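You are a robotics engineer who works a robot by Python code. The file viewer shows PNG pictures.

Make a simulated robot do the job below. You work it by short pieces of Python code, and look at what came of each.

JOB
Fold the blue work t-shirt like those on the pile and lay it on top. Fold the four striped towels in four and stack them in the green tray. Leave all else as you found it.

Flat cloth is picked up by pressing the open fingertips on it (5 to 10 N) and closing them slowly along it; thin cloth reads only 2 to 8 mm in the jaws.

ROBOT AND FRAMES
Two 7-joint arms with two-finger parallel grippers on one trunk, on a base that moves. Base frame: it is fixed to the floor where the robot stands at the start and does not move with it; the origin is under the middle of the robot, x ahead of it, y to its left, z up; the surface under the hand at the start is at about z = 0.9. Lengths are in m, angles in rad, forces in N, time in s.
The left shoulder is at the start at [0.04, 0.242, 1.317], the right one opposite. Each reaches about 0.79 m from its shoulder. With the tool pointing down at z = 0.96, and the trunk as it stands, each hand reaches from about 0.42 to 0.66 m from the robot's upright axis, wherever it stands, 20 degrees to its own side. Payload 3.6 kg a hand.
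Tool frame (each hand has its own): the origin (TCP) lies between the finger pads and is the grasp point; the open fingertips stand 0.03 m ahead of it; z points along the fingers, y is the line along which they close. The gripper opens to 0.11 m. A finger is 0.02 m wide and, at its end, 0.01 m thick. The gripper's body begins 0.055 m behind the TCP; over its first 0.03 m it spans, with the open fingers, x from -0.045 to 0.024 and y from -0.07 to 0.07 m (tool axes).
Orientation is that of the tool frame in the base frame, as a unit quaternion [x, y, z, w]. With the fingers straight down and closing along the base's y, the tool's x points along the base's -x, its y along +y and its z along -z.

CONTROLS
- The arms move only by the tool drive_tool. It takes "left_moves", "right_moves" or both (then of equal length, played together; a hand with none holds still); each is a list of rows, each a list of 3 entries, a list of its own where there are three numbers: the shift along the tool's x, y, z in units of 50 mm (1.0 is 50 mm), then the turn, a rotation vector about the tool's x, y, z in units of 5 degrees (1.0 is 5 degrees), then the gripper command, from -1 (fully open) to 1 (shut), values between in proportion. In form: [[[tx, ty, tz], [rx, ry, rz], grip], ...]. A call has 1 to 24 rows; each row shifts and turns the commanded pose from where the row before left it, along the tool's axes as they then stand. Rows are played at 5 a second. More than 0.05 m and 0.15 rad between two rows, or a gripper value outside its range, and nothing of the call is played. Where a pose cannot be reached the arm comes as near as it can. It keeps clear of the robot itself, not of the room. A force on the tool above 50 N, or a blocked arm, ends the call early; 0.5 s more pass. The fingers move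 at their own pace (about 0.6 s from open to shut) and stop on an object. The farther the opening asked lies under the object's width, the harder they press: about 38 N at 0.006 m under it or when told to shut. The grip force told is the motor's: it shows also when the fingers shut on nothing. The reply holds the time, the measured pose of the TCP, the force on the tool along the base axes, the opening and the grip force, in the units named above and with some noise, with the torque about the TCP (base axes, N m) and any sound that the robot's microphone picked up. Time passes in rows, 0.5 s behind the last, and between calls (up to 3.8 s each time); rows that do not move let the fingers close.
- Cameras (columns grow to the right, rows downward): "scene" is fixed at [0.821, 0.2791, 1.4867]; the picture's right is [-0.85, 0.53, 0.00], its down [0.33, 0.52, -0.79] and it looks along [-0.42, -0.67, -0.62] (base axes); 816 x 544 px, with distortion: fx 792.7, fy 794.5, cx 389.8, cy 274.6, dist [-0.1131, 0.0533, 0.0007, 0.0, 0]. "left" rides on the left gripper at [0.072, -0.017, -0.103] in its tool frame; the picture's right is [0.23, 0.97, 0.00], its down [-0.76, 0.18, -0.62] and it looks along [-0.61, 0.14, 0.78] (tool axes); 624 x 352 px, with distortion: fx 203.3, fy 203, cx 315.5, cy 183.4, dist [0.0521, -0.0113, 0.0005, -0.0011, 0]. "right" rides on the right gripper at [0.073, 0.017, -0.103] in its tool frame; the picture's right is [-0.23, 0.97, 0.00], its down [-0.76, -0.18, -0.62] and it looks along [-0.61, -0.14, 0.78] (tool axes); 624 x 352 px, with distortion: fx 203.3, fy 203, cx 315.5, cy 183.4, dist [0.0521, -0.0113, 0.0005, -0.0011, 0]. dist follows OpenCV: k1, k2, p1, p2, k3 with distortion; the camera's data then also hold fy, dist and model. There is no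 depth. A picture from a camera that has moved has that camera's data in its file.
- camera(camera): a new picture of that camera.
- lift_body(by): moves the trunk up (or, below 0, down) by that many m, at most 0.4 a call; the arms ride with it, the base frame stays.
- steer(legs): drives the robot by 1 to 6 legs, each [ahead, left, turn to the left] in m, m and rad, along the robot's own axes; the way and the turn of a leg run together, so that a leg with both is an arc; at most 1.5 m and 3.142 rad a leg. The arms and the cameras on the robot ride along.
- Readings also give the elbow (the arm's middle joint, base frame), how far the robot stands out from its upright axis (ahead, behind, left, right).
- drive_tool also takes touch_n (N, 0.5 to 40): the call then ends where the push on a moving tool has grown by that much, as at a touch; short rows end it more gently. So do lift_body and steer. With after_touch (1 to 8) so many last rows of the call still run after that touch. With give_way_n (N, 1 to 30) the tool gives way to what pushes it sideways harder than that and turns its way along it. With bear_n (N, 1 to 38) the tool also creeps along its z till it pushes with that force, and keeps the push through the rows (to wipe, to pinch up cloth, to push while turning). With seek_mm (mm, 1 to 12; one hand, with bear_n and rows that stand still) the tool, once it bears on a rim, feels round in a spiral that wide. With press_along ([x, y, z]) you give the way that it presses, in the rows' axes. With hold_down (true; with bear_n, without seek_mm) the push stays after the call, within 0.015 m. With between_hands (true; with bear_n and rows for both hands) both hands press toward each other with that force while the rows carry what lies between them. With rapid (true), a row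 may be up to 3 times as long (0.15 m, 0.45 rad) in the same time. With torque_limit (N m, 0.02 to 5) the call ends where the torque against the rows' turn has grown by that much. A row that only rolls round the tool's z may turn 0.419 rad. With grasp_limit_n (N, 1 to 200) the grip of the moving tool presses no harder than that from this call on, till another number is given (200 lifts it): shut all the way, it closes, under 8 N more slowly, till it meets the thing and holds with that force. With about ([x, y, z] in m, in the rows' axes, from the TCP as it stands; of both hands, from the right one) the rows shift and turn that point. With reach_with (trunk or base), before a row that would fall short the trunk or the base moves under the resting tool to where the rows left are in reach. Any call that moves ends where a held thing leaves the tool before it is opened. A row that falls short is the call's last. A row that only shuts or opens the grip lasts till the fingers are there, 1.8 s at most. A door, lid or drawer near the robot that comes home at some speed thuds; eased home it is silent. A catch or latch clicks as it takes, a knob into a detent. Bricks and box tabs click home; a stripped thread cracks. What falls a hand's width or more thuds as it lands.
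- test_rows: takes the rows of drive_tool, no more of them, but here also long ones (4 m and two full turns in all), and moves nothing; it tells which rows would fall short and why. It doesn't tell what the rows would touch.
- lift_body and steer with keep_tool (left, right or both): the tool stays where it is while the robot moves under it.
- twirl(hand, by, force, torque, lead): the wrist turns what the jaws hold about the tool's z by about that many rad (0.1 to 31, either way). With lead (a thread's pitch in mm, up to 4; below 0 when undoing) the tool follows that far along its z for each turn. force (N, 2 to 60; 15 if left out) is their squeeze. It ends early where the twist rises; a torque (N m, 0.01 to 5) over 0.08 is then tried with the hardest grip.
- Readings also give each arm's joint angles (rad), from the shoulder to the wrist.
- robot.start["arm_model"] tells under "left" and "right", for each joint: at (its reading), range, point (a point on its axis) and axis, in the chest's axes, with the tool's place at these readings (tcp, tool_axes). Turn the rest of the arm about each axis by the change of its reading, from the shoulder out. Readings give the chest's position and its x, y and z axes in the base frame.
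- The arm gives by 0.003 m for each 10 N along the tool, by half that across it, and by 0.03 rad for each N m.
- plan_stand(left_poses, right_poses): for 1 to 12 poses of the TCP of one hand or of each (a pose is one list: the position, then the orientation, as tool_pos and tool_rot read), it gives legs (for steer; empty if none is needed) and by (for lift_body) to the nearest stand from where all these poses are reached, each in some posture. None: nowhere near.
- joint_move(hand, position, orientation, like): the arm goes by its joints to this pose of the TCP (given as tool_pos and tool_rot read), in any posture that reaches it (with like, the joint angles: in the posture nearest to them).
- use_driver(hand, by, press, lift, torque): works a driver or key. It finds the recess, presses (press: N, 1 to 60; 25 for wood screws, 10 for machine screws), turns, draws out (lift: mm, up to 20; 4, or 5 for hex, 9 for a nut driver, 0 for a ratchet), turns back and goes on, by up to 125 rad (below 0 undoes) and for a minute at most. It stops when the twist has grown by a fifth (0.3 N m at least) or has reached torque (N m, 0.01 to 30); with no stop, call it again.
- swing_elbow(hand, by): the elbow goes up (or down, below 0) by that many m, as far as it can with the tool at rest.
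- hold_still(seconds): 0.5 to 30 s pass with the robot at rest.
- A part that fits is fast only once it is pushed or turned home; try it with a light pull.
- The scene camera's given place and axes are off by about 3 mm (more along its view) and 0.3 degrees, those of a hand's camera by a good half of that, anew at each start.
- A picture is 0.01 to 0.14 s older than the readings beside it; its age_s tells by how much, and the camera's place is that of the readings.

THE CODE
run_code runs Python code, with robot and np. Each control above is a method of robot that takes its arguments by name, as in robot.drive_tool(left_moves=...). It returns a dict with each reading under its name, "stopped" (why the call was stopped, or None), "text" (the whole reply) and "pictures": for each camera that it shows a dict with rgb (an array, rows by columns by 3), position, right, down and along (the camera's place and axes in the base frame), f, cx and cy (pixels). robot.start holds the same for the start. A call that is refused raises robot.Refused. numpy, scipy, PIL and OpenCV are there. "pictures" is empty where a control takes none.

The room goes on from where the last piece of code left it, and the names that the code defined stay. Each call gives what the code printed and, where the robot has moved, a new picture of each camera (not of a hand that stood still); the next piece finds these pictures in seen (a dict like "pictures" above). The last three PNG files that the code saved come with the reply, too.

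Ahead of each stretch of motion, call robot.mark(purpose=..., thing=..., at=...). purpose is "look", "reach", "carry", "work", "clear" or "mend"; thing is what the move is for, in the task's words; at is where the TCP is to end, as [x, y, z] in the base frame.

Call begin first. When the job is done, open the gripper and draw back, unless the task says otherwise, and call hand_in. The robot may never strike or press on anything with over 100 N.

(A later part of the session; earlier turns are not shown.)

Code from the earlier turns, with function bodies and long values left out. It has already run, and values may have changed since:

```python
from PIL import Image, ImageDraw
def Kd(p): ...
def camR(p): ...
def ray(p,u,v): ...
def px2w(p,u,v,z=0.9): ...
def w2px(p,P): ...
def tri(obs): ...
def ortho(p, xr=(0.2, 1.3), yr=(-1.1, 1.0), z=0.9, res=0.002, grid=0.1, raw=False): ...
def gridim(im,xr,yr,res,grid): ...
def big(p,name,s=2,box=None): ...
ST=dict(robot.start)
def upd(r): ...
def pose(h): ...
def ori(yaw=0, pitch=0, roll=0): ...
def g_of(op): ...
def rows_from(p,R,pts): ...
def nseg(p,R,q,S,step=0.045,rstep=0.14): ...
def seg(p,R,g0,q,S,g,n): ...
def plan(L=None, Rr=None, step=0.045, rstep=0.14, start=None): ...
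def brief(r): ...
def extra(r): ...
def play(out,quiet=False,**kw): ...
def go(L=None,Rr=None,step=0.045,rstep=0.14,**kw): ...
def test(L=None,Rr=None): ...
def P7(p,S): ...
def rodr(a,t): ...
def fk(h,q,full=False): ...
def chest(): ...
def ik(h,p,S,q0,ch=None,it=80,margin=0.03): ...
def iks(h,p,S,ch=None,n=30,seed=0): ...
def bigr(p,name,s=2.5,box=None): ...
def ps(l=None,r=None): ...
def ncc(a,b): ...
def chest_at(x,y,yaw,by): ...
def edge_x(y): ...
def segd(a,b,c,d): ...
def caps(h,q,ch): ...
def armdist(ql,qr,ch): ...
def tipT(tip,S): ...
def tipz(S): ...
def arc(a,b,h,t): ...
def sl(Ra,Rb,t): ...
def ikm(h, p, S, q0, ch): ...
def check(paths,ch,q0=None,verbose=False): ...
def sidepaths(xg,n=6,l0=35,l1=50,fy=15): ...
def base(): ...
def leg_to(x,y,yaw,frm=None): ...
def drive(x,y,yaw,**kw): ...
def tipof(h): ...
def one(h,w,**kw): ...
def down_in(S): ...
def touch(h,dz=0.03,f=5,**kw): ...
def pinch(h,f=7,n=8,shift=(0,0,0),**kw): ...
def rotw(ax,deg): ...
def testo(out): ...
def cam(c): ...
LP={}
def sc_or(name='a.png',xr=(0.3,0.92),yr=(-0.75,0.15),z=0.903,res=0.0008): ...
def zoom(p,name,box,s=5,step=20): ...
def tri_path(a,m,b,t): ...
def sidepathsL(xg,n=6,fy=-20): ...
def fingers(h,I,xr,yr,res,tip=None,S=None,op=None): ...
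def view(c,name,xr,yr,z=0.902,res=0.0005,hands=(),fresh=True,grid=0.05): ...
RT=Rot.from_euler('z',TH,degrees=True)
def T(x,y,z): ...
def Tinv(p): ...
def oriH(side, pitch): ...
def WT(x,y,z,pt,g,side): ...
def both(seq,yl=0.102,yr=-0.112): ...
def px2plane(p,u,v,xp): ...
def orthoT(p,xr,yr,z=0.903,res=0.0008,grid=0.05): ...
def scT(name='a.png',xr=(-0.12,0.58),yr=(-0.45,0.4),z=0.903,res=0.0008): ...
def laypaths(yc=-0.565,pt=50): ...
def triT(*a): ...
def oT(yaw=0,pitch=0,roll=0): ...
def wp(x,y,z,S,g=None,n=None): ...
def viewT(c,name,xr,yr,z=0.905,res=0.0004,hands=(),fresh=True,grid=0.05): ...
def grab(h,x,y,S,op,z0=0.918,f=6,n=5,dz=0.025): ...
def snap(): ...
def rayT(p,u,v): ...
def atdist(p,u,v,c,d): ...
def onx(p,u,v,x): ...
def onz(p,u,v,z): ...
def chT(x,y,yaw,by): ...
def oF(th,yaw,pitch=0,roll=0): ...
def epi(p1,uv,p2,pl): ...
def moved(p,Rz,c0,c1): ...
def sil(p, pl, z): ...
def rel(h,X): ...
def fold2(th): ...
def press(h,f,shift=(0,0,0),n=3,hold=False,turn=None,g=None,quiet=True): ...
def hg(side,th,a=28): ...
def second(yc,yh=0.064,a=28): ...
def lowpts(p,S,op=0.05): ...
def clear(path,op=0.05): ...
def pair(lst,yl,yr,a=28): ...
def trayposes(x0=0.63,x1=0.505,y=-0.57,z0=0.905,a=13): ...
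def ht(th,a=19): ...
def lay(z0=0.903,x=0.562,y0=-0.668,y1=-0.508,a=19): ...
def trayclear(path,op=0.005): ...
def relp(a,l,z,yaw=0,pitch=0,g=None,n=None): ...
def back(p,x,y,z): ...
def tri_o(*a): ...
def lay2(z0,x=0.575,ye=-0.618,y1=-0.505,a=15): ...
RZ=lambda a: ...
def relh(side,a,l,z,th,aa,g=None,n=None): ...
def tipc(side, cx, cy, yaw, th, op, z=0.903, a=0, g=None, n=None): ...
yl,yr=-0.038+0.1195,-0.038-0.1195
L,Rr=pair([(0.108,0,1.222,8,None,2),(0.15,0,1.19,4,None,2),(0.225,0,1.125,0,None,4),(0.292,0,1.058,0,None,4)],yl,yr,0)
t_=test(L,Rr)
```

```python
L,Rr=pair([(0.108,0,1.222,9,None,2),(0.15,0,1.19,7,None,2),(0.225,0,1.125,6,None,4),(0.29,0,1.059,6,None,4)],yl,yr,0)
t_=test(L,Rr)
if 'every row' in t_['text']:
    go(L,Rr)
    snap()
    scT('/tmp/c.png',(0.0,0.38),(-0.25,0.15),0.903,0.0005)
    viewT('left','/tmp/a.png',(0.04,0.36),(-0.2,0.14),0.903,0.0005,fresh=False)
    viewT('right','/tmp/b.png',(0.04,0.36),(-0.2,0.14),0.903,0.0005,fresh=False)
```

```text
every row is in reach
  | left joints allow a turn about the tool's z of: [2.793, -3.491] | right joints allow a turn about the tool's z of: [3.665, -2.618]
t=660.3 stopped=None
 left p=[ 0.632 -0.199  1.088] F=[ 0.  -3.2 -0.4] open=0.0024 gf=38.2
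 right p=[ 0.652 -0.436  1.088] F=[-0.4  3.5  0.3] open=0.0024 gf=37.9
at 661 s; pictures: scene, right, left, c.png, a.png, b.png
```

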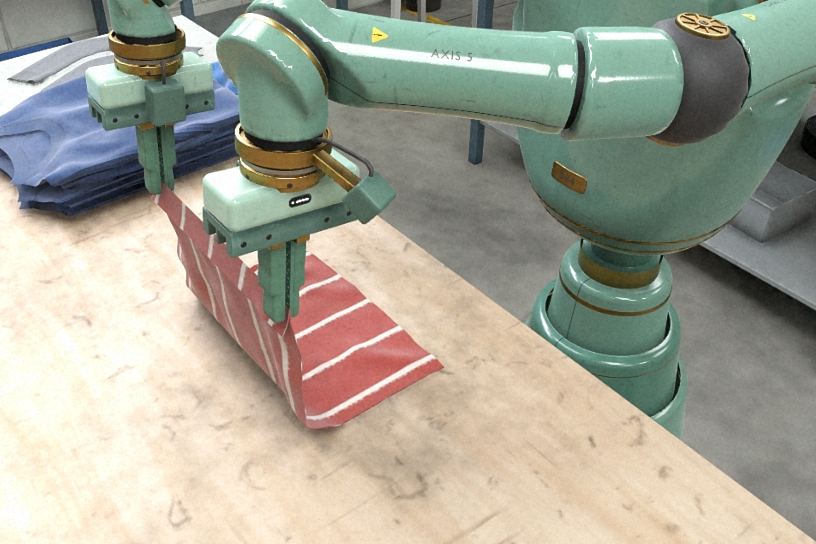

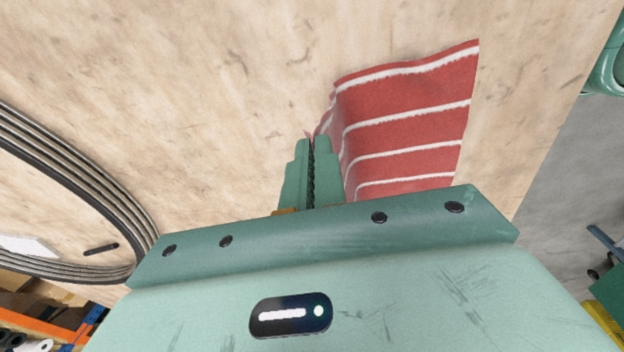

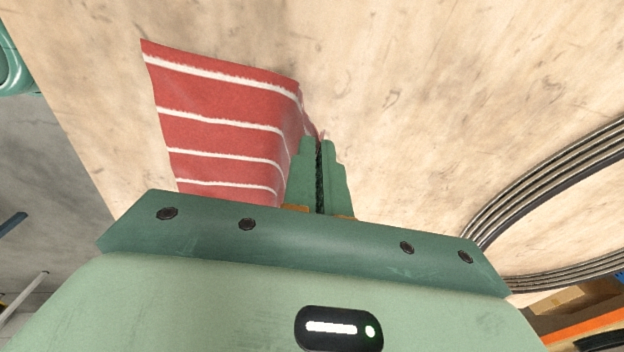

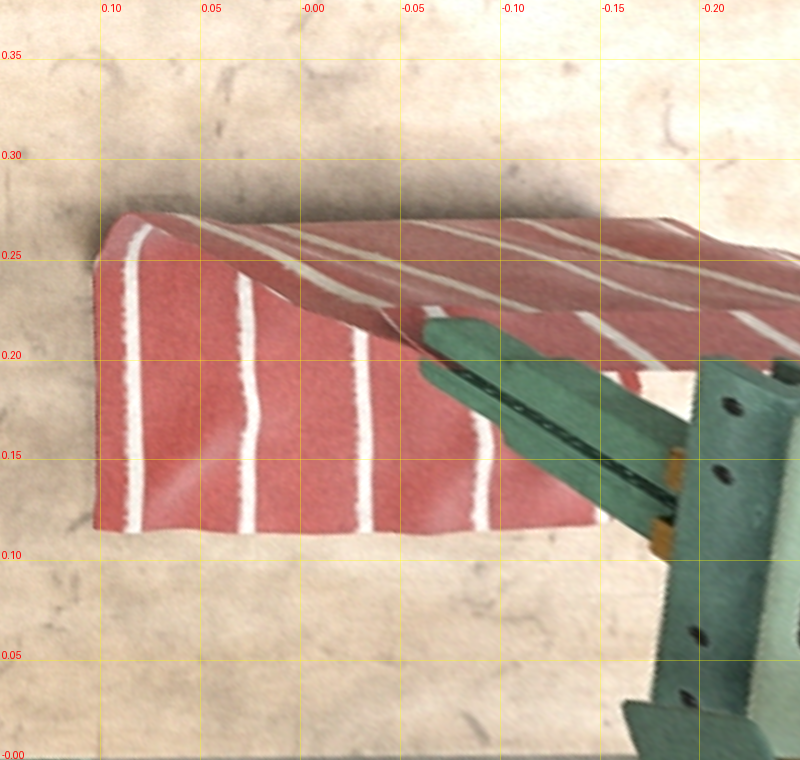

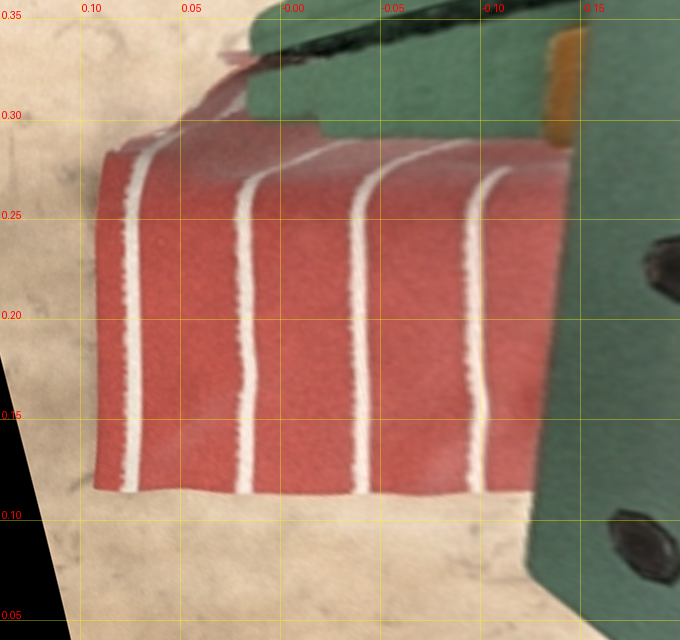

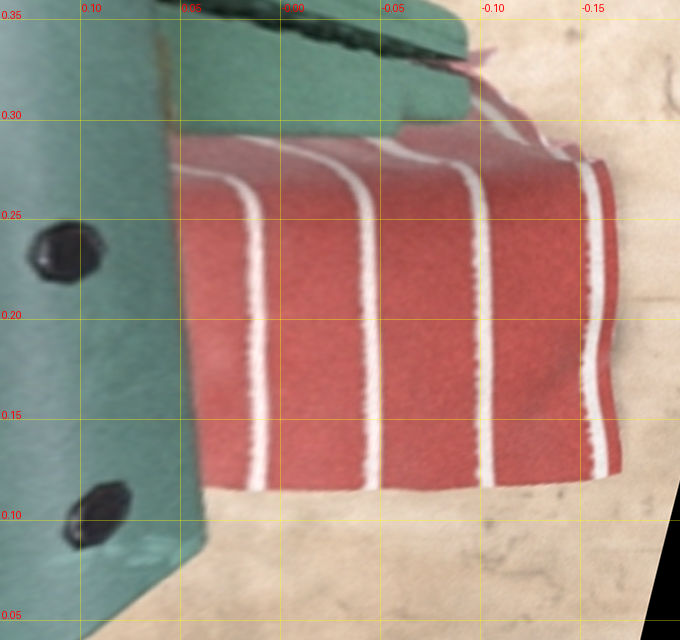

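```python
yl,yr=-0.038+0.1187,-0.038-0.1187
L,Rr=pair([(0.255,0,1.036,9,None,2),(0.215,0,0.995,14,None,3),(0.182,0,0.955,21,None,3),(0.161,0,0.916,27,None,3)],yl,yr,0)
Rr[-1]=(Rr[-1][0]+RT.apply([0.002,0,0]),)+tuple(Rr[-1][1:])
t_=test(L,Rr)
if 'every row' in t_['text']:
    go(L,Rr)
    snap()
    scT('/tmp/c.png',(0.0,0.38),(-0.25,0.15),0.906,0.0005)
    viewT('left','/tmp/a.png',(0.08,0.32),(-0.1,0.14),0.906,0.0003,fresh=False,grid=0.02)
    viewT('right','/tmp/b.png',(0.08,0.32),(-0.22,0.02),0.906,0.0003,fresh=False,grid=0.02)
```

```text
every row is in reach
  | left joints allow a turn about the tool's z of: [3.491, -3.491] | right joints allow a turn about the tool's z of: [2.793, -3.491]
t=664.0 stopped=None
 left p=[ 0.493 -0.212  0.943] F=[-0.1 -3.9 -0.6] open=0.0024 gf=38.1
 right p=[ 0.514 -0.449  0.942] F=[-0.5  4.5  0.6] open=0.0024 gf=38.2
at 664 s; pictures: scene, right, left, c.png, a.png, b.png
```

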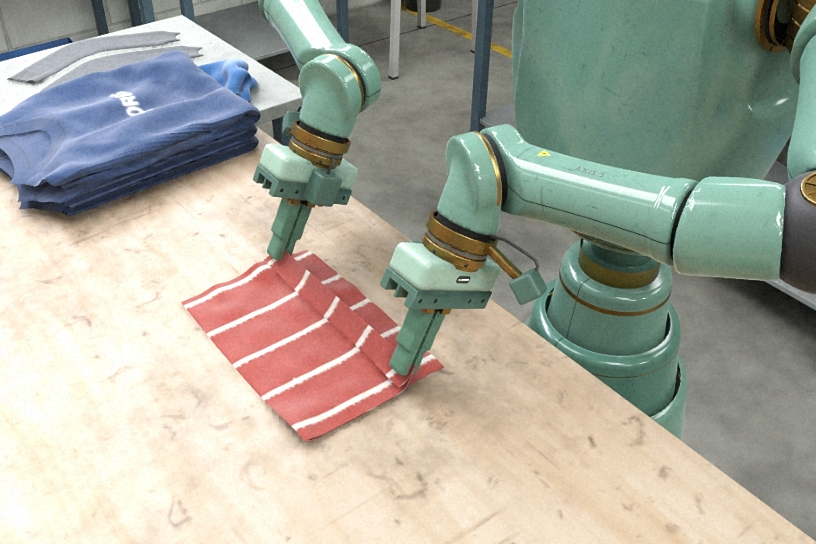

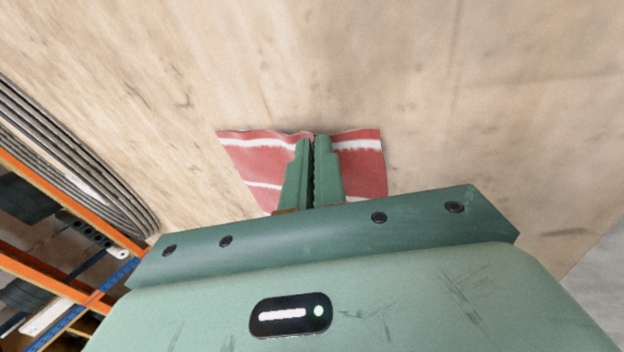

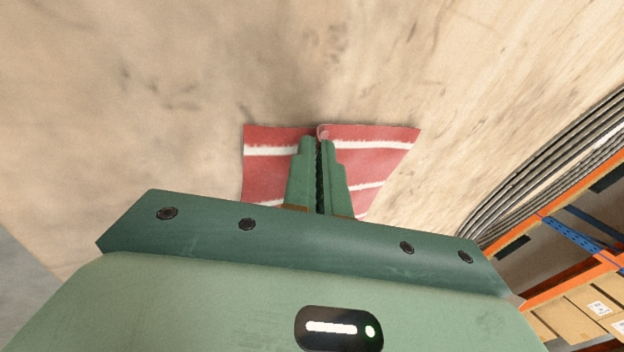

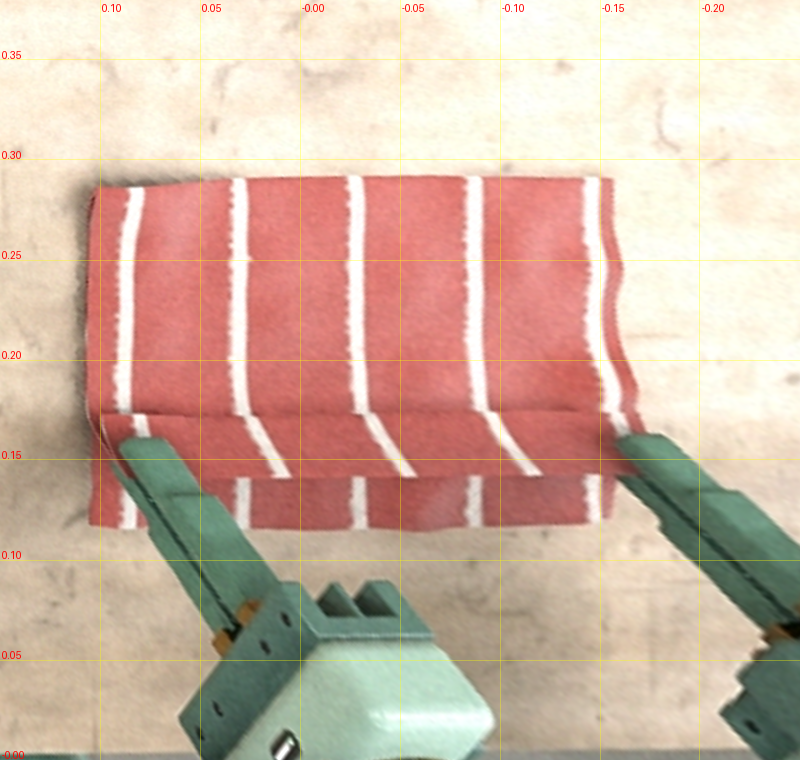

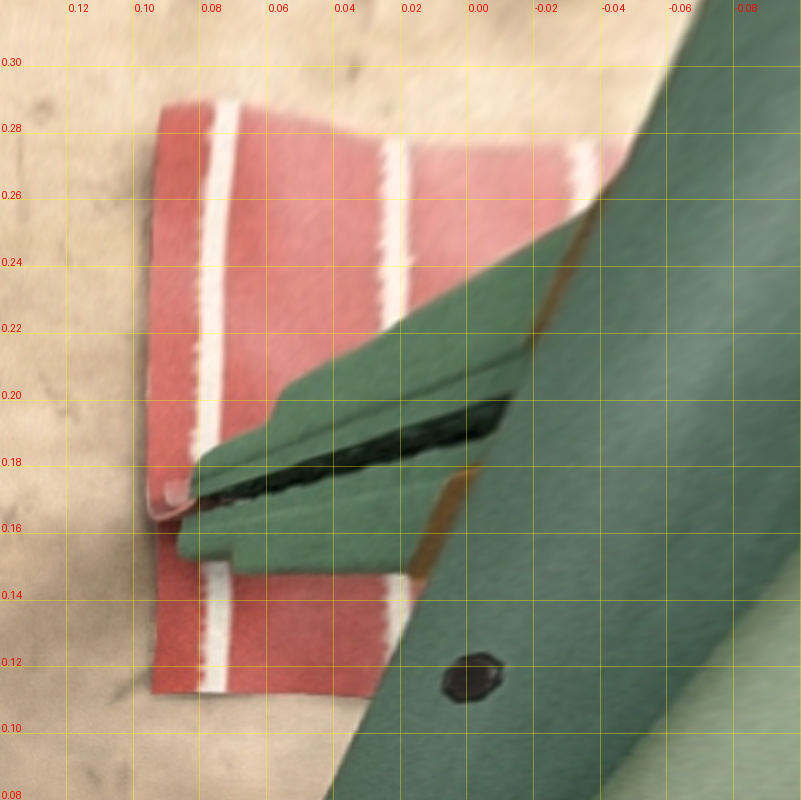

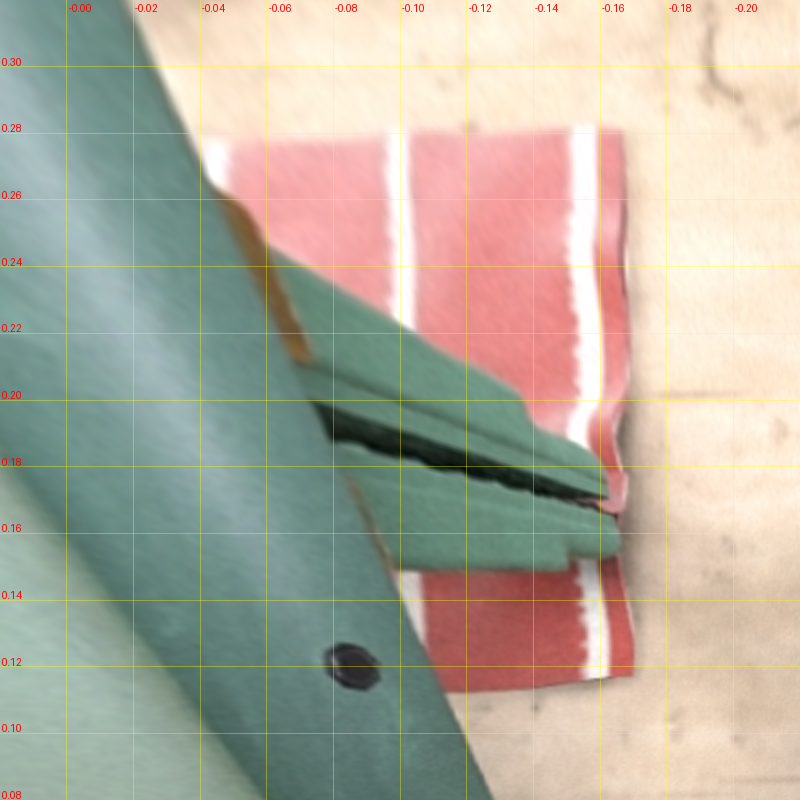

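```python
g=g_of(0.02)
L,Rr=pair([(0.162,0,0.917,25,g,2),(0.148,0,0.915,16,g,2),(0.122,0,0.912,6,g,3),(0.092,0,0.912,2,g,3)],yl-0.001,yr+0.001,0)
L+=[wp(0.085,0.10,0.96,hg(1,0,6)),wp(0.08,0.17,1.03,hg(1,0,18),g_of(0.04))]
Rr+=[wp(0.088,-0.158,0.96,hg(-1,0,0)),wp(0.11,-0.15,1.0,oT(105,0),g_of(0.05))]
robot.mark(purpose='clear',thing='red striped towel',at=list(L[-1][0]))
go(L,Rr)
snap()
scT('/tmp/c.png',(0.0,0.38),(-0.25,0.15),0.906,0.0005)
viewT('left','/tmp/a.png',(0.06,0.34),(-0.2,0.14),0.906,0.0005,fresh=False)
viewT('right','/tmp/b.png',(0.06,0.34),(-0.2,0.14),0.906,0.0005,fresh=False)
```

```text
| left joints allow a turn about the tool's z of: [3.665, -3.491] | right joints allow a turn about the tool's z of: [3.665, -3.491]
t=667.7 stopped=None
 left p=[ 0.417 -0.118  1.06 ] F=[-0.3  0.3 -0.6] open=0.0402 gf=0.1
 right p=[ 0.477 -0.446  1.031] F=[0.1 0.5 0.2] open=0.0503 gf=0.1
at 668 s; pictures: scene, right, left, c.png, a.png, b.png
```

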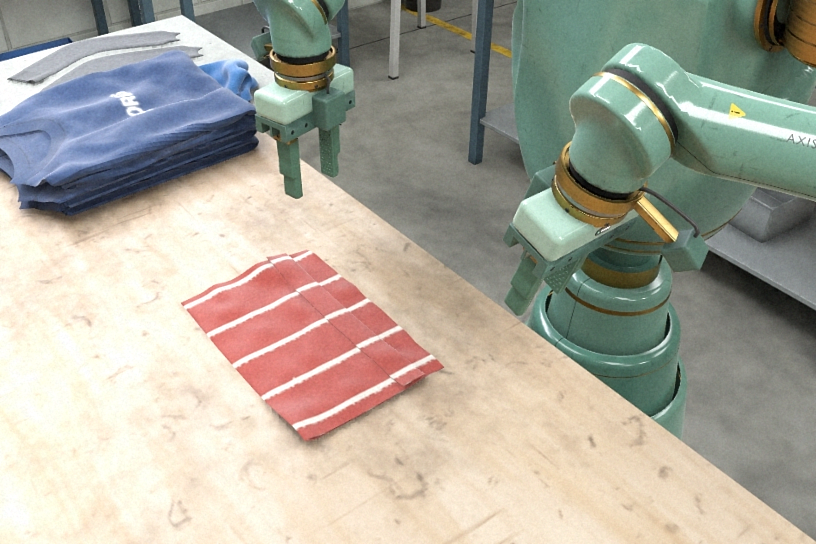

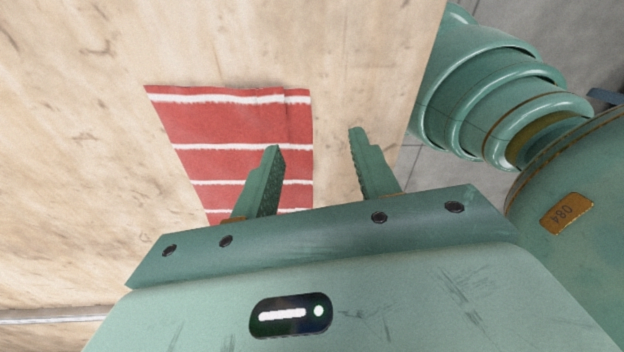

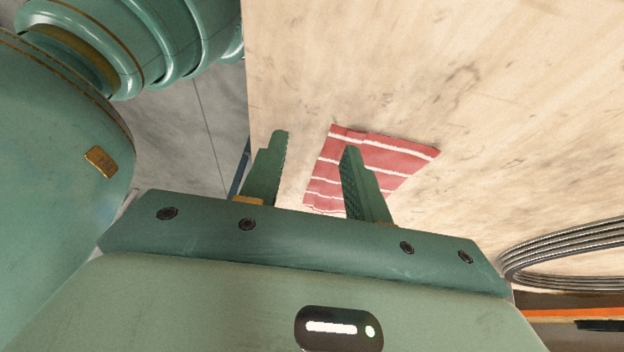

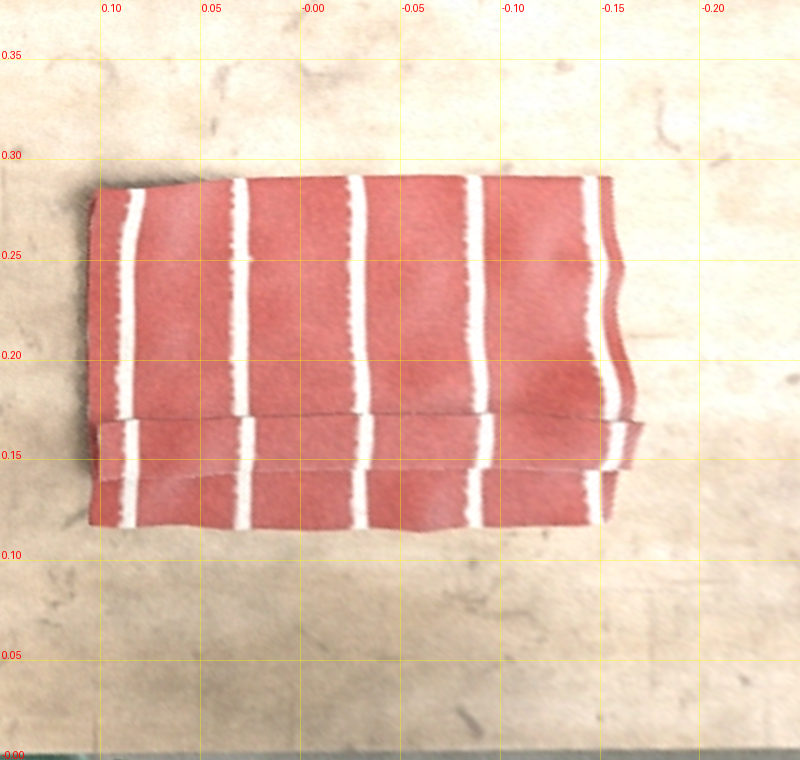

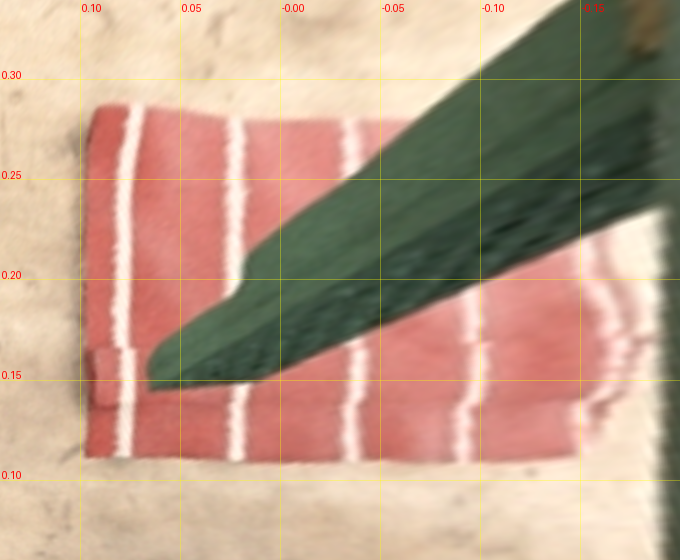

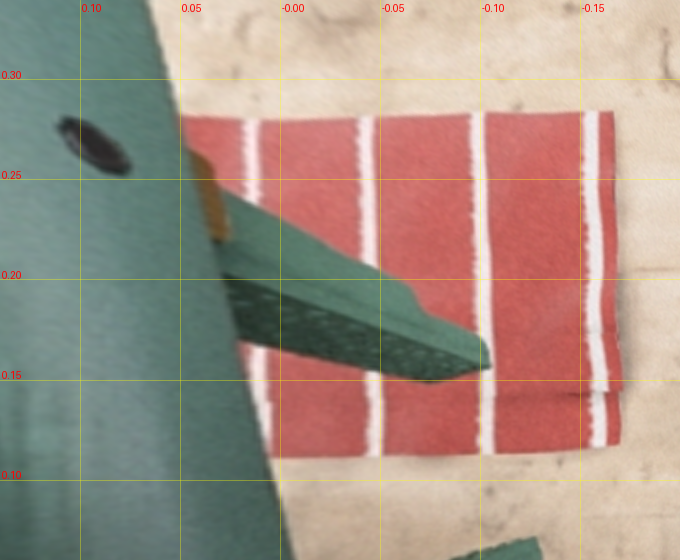

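```python
qn={h:ST[h+'_joint angles'] for h in('left','right')}
ch=chT(-0.355,-0.031,-1.2,-0.085)
for pit in(25,35,45):
  for xh in(0.222,0.24):
    SL=oT(0,pit);xo=0.01*np.cos(np.radians(pit));zo=0.01*np.sin(np.radians(pit))
    L=[wp(0.10,0.07,1.0,oT(-45,22),g_of(0.08)),wp(0.15,-0.02,0.955,oT(-8,pit),-1.0),wp(0.165+xo,-0.038,0.918+zo,SL,-1.0)]
    Rr=[wp(0.18,-0.11,0.99,oT(140,0),g_of(0.08)),wp(xh,-0.05,0.95,oT(175,0),g_of(0.095)),wp(xh,-0.038,0.918,oT(180,0))]
    print(pit,xh,check(plan(L,Rr),ch,qn))
```

```text
25 0.222 ({'left': 0.0001, 'right': 0.0002}, -0.008, 1.139, 0.31)
25 0.24 ({'left': 0.0001, 'right': 0.0001}, -0.009, 1.141, 0.22)
35 0.222 ({'left': 0.0001, 'right': 0.0002}, 0.004, 1.138, 0.3)
35 0.24 ({'left': 0.0001, 'right': 0.0001}, 0.015, 1.141, 0.22)
45 0.222 ({'left': 0.0001, 'right': 0.0002}, 0.007, 1.138, 0.31)
45 0.24 ({'left': 0.0001, 'right': 0.0001}, 0.025, 1.141, 0.22)
at 668 s; pictures: none, as the robot has not moved
```

```python
pit=38;xh=0.244
SL=oT(0,pit);xo=0.01*np.cos(np.radians(pit));zo=0.01*np.sin(np.radians(pit))
L=[wp(0.09,0.08,1.0,oT(-45,24),g_of(0.08)),wp(0.14,-0.01,0.96,oT(-8,pit),-1.0),wp(0.163+xo,-0.036,0.917+zo,SL,-1.0)]
Rr=[wp(0.19,-0.12,0.99,oT(140,0),g_of(0.08)),wp(xh,-0.055,0.95,oT(175,0),g_of(0.095)),wp(xh,-0.038,0.917,oT(180,0))]
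print(check(plan(L,Rr),ch,qn));t_=test(L,Rr)
print(lowpts(L[-1][0],SL,0.11)[:,2].round(3))
if 'every row' in t_['text']:
    robot.mark(purpose='mend',thing='red striped towel',at=list(L[-1][0]))
    go(L,Rr)
    snap()
    viewT('left','/tmp/a.png',(0.08,0.3),(-0.2,0.13),0.907,0.0004,hands=('left',),fresh=False,grid=0.02)
```

```text
({'left': 0.0001, 'right': 0.0001}, 0.024, 1.142, 0.19)
every row is in reach
[0.929 0.929 0.917 0.917 1.018 1.041 1.018 1.041 0.975 0.999 0.975 0.999 0.973 0.973]
  | left joints allow a turn about the tool's z of: [5.585, -1.745] | right joints allow a turn about the tool's z of: [5.061, -0.873]
t=670.7 stopped=None
 left p=[ 0.506 -0.328  0.947] F=[-0.3  0.6 -0.5] open=0.1100 gf=0.0
 right p=[ 0.599 -0.321  0.947] F=[-0.3  0.9  0.7] open=0.0953 gf=0.1
at 671 s; pictures: scene, right, left, a.png
```

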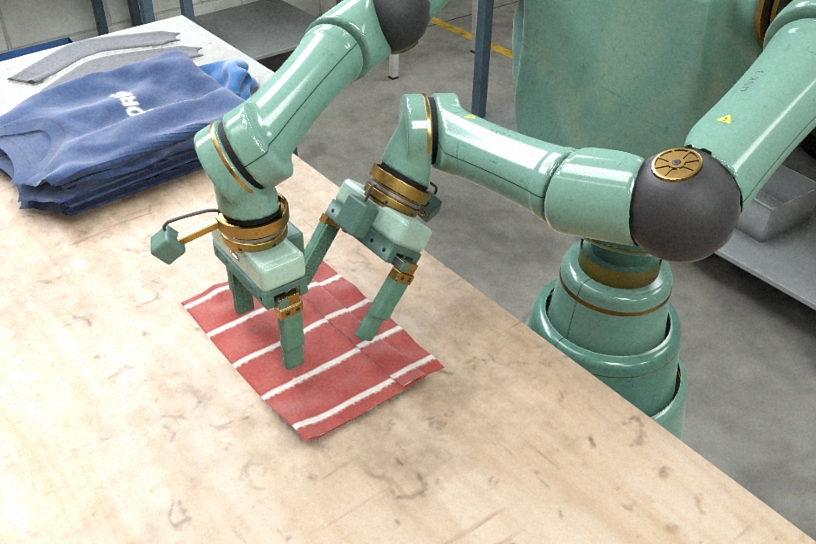

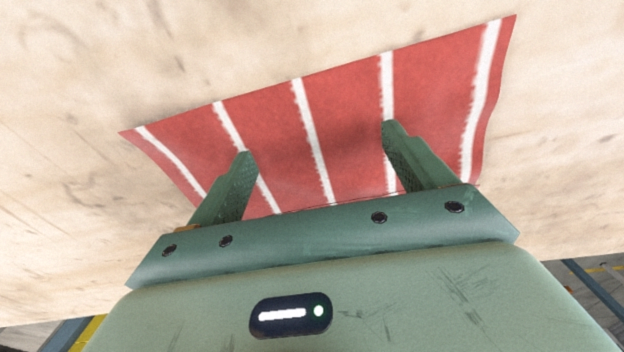

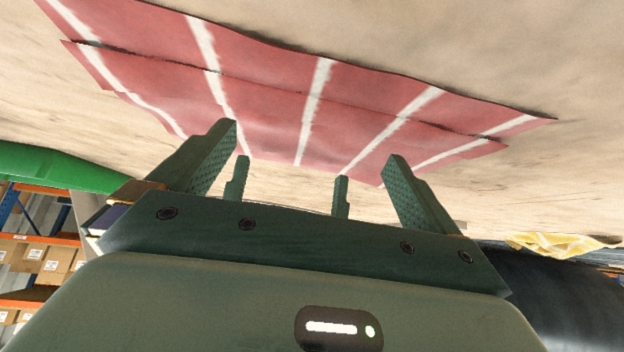

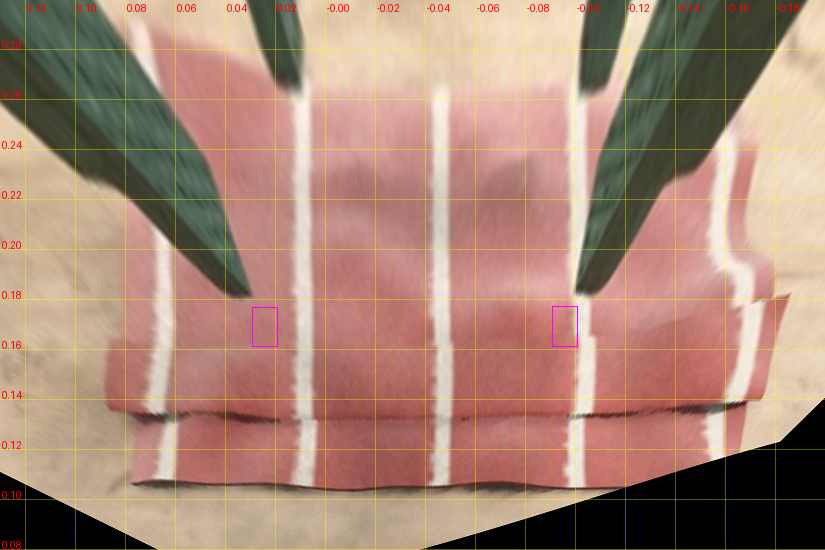

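```python
go([wp(0.160+xo,-0.036,0.912+zo,SL,None,1)],[wp(xh,-0.038,0.912,oT(180,0),None,1)],quiet=True)
touch('right',0.016,3,quiet=True)
press('right',8,hold=True,n=2)
touch('left',0.014,2,quiet=True)
print(Tinv(tipof('left'))-[xo,0,zo])
press('left',2.5,(-0.056,0,0),n=7)
snap()
viewT('left','/tmp/a.png',(0.08,0.3),(-0.2,0.13),0.905,0.0004,hands=('left',),fresh=False,grid=0.02)
scT('/tmp/c.png',(0.0,0.38),(-0.25,0.15),0.906,0.0005)
```

```text
right [ 0.244 -0.039  0.901] F [-1.6, 0.8, 7.2] other F [-0.4, 0.5, -0.5] None 673.5
[ 0.161 -0.037  0.903]
left [ 0.112 -0.036  0.907] F [1.8, -0.1, 2.7] other F [-1.6, 0.3, 8.2] None 676.8
at 677 s; pictures: scene, right, left, a.png, c.png
```

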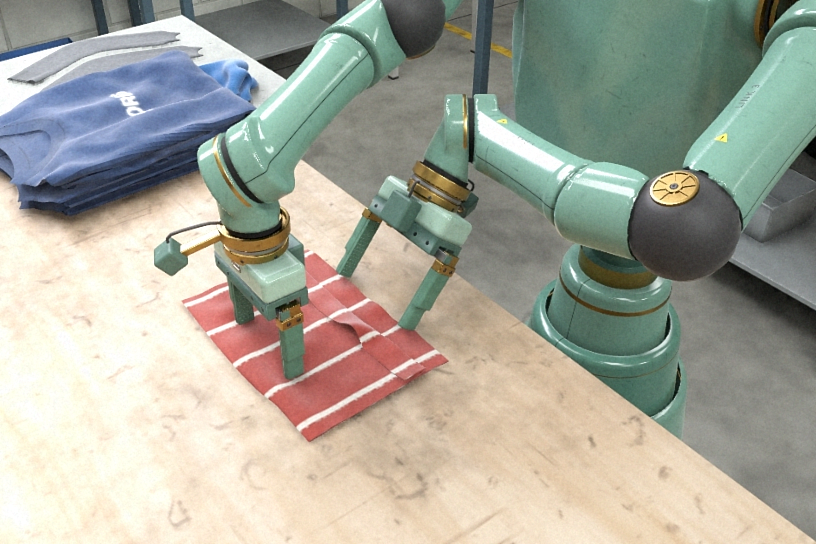

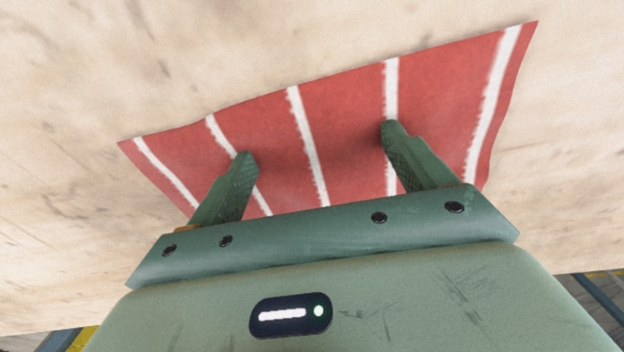

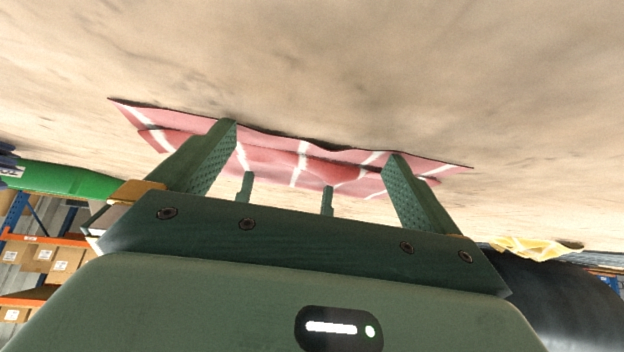

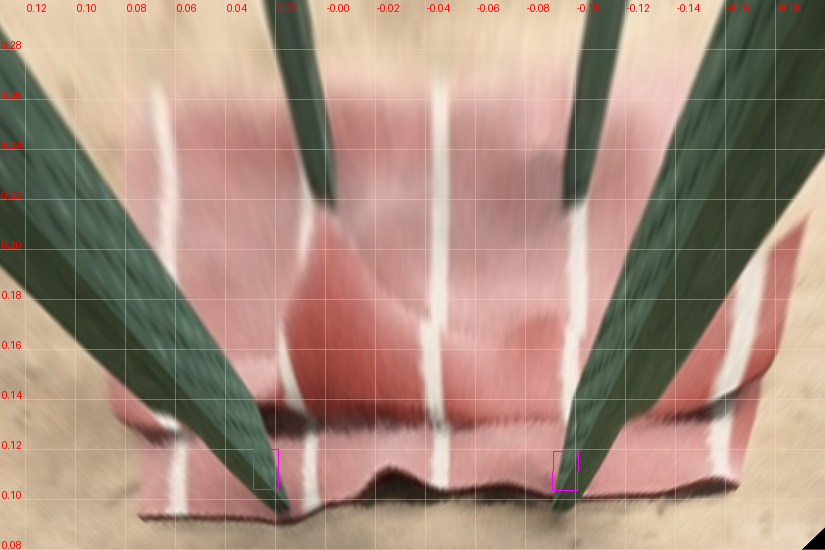

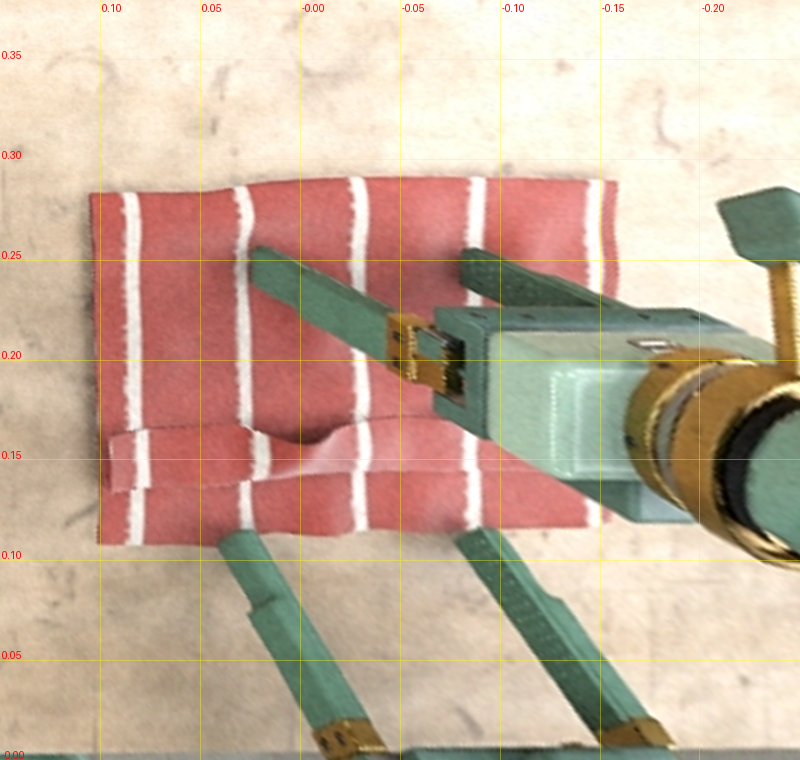

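```python
SR=oT(180,0)
L=[wp(0.10,-0.03,0.94,SL),wp(0.07,0.06,0.99,oT(-40,26),g_of(0.08)),wp(0.06,0.17,1.02,hg(1,5,18),g_of(0.05))]
Rr=[wp(0.242,-0.040,0.909,SR),wp(0.225,-0.058,0.909,SR,-1.0),wp(0.20,-0.067,0.9065,SR,-1.0)]
robot.mark(purpose='mend',thing='red striped towel',at=list(tipT(T(0.10,-0.067,0.905),SR)))
go(L,Rr,quiet=True)
one('right',[wp(0.188,-0.067,0.9048,SR,None,1),wp(0.14,-0.067,0.905,SR,None,5)])
print(Tinv(tipof('right')))
snap()
zoom(LP['scene'],'/tmp/a.png',(170,200,470,450),3)
Image.fromarray(LP['left']['rgb'][80:260,200:480]).resize((1120,720),Image.LANCZOS).save('/tmp/b.png')
```

```text
| right joints allow a turn about the tool's z of: [4.887, -1.571]
t=682.0 stopped=None
 left p=[ 0.395 -0.122  1.047] F=[-0.2  0.4 -0.6] open=0.0501 gf=0.2
 right p=[ 0.498 -0.36   0.935] F=[-0.3  0.4  0.5] open=0.1100 gf=0.0
[ 0.139 -0.067  0.905]
at 682 s; pictures: scene, right, left, a.png, b.png
```

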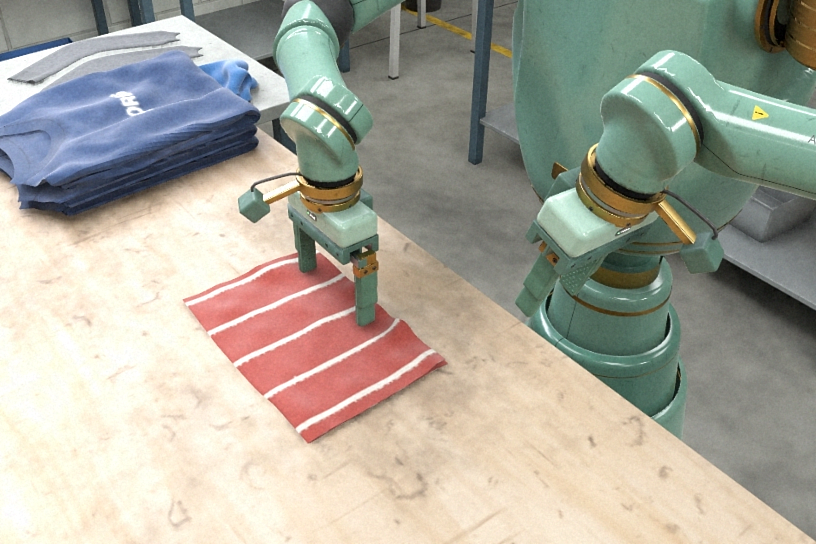

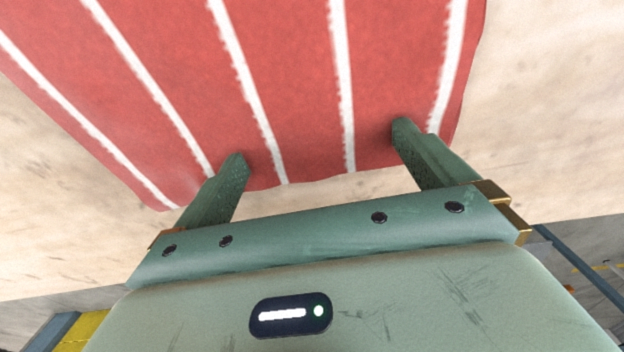

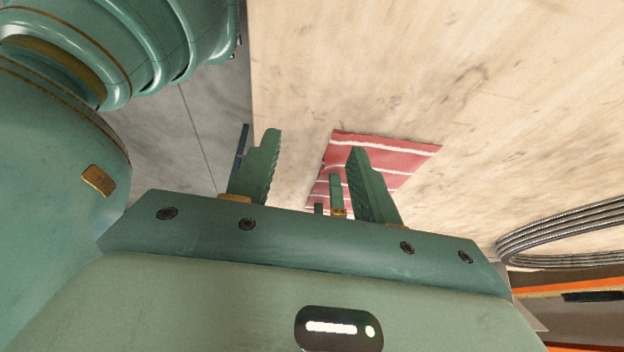

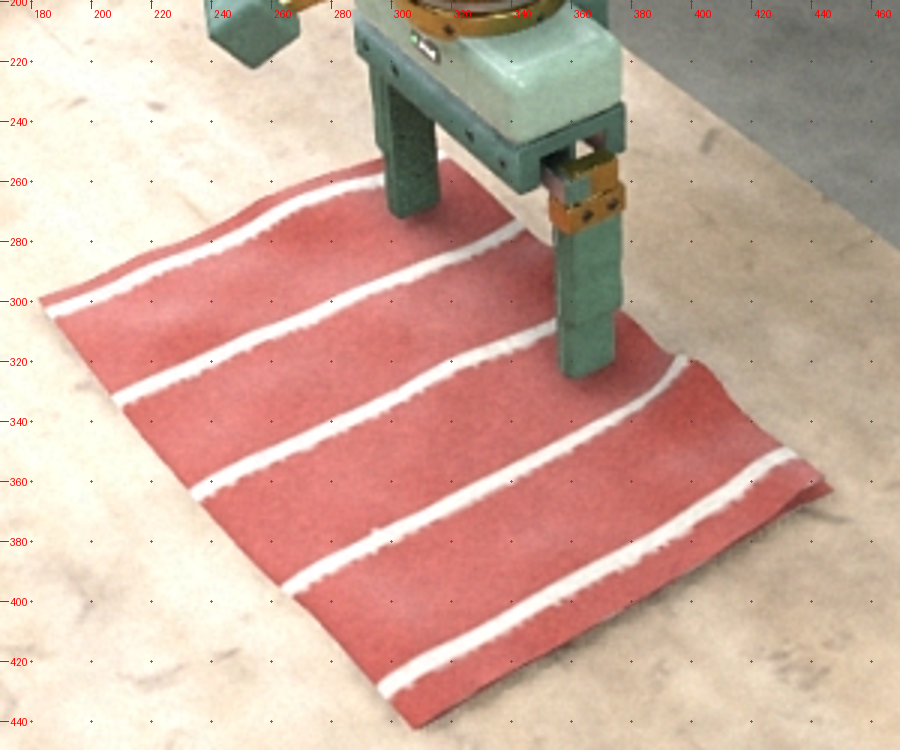

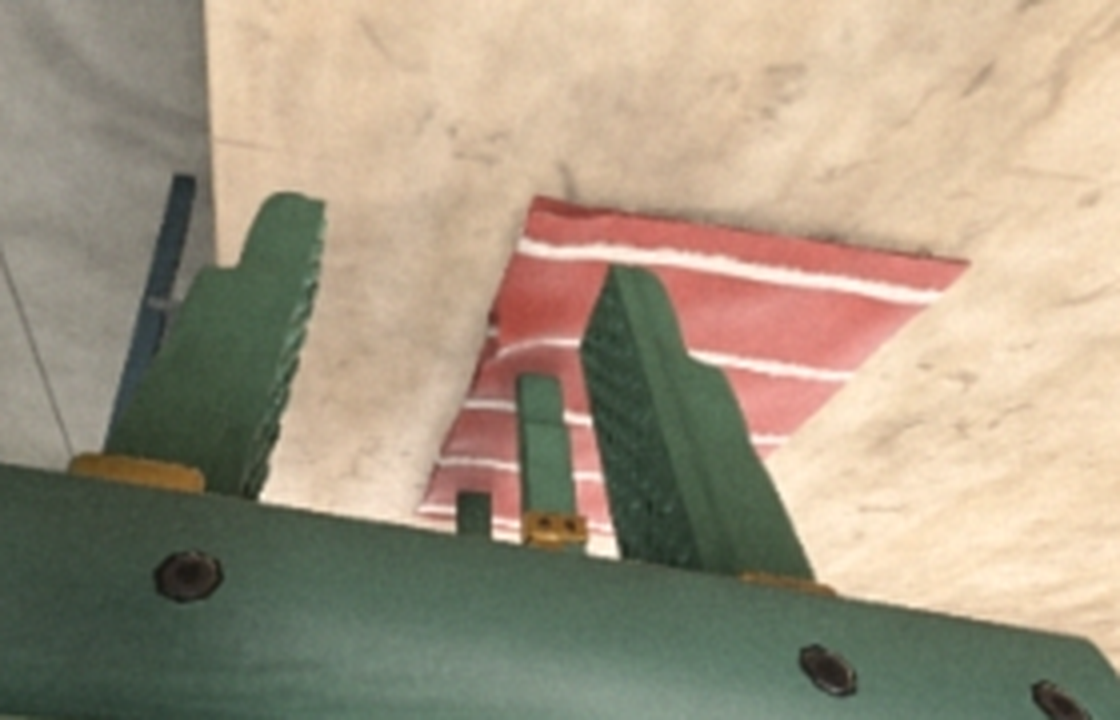

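```python
robot.mark(purpose='reach',thing='red striped towel',at=list(tipT(T(0.197,-0.038,0.903),SR)))
one('right',[wp(0.142,-0.065,0.92,SR,None,1),wp(0.185,-0.045,0.925,SR,g_of(0.098),2),wp(0.196,-0.038,0.913,SR,g_of(0.095),1)],quiet=True)
touch('right',0.016,2.5,quiet=True)
print(Tinv(tipof('right')))
scT('/tmp/c.png',(0.0,0.38),(-0.25,0.15),0.905,0.0005)
viewT('right','/tmp/a.png',(0.05,0.35),(-0.22,0.15),0.905,0.0005,hands=('right',))
viewT('left','/tmp/b.png',(0.05,0.35),(-0.22,0.15),0.905,0.0005,hands=('right',))
```

```text
[ 0.196 -0.038  0.902]
at 684 s; pictures: scene, right, c.png, a.png, b.png
```

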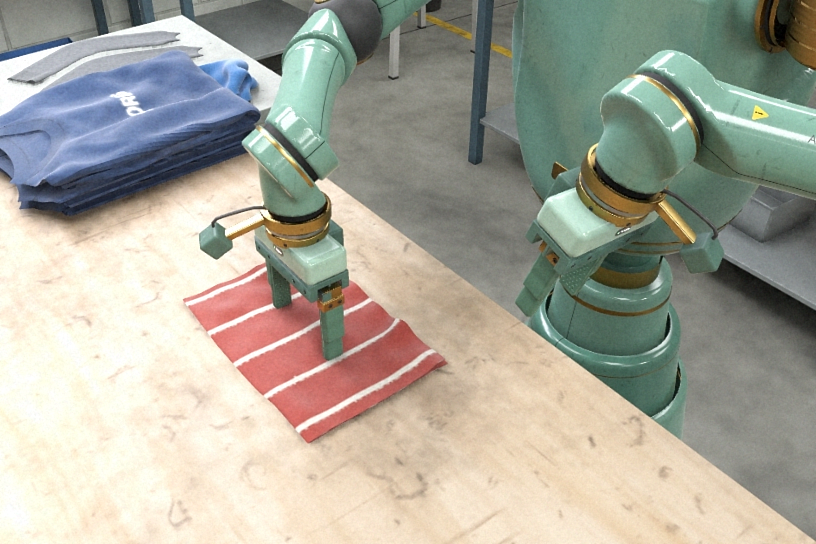

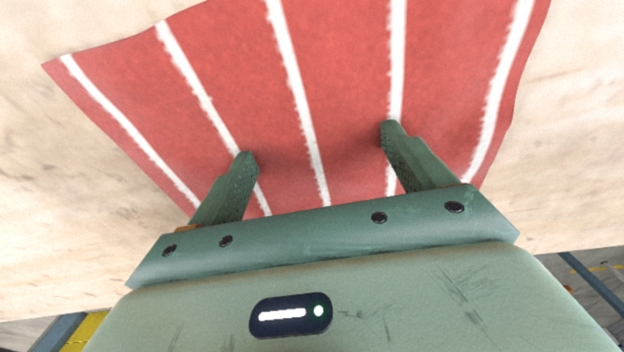

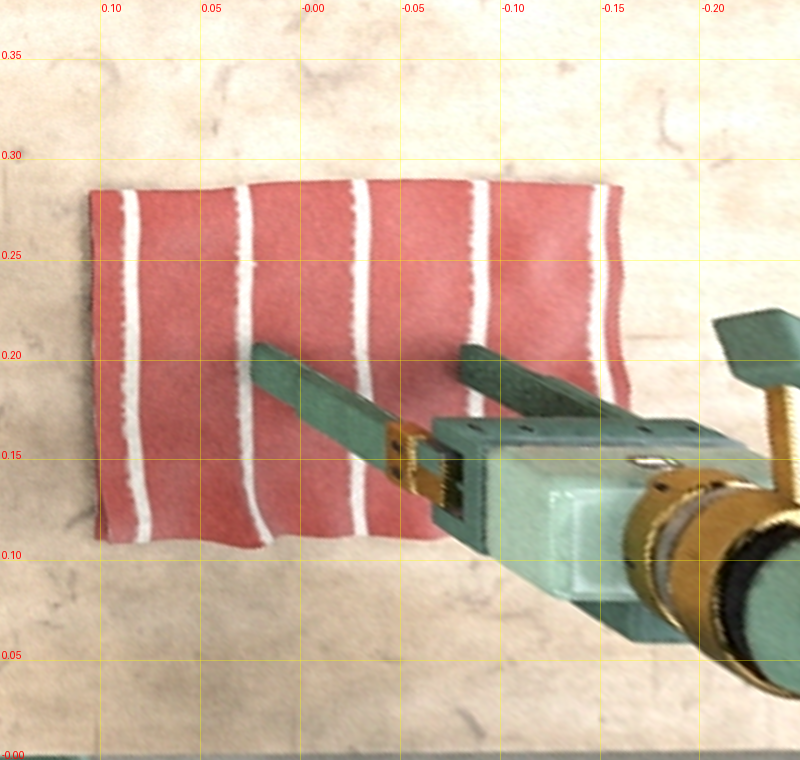

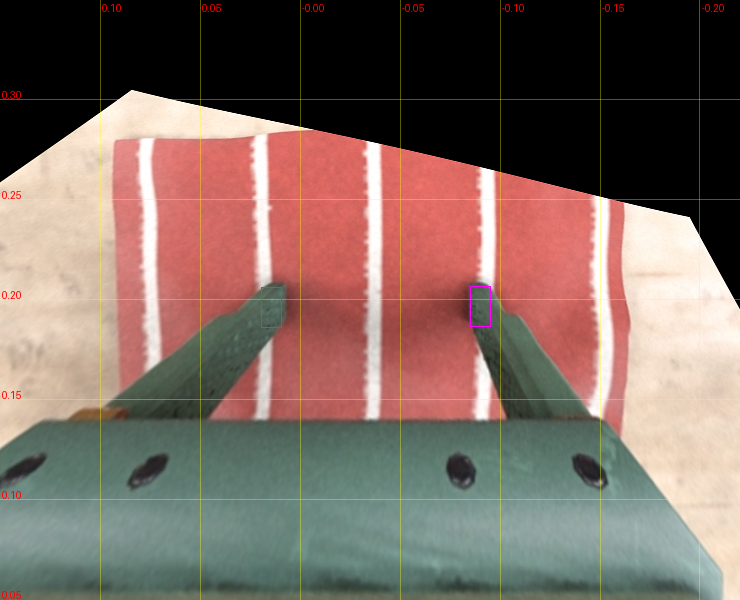

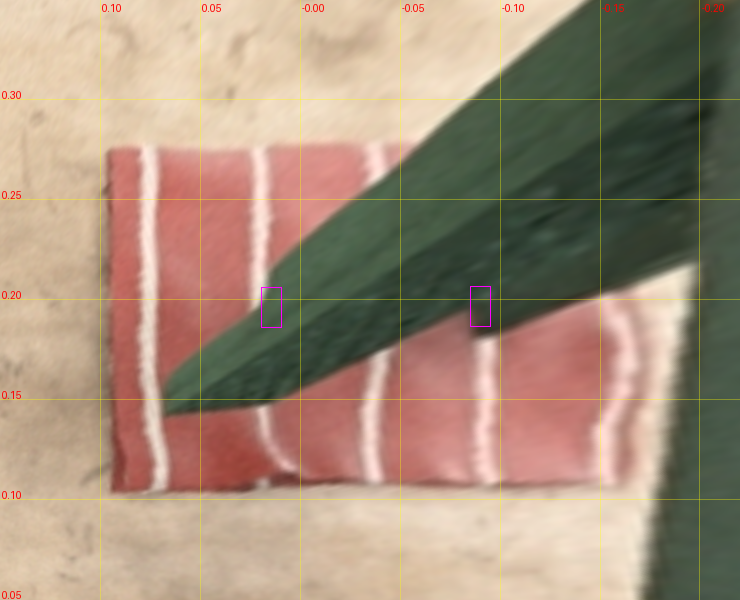

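```python
z=Tinv(tipof('right'))[2]
robot.mark(purpose='work',thing='red striped towel',at=list(tipT(T(0.101,-0.04,z),oT(90,0))))
r=one('right',[wp(0.101,-0.04,z,oT(90,0),None,16)],bear_n=4,press_along=[0,0,1])
print(Tinv(tipof('right')))
scT('/tmp/a.png',(-0.1,0.35),(-0.25,0.2),0.905,0.0006)
viewT('left','/tmp/b.png',(-0.08,0.3),(-0.2,0.12),0.903,0.0005)
zoom(LP['scene'],'/tmp/c.png',(220,200,540,410),3)
```

```text
| right joints allow a turn about the tool's z of: [3.316, -3.491]
t=688.1 stopped=None
 left p=[ 0.395 -0.122  1.047] F=[-0.1  0.3 -0.6] open=0.0501 gf=0.0
 right p=[ 0.457 -0.336  0.932] F=[0.5 0.2 4.4] open=0.0946 gf=0.3
[ 0.101 -0.04   0.902]
at 688 s; pictures: scene, right, a.png, b.png, c.png
```

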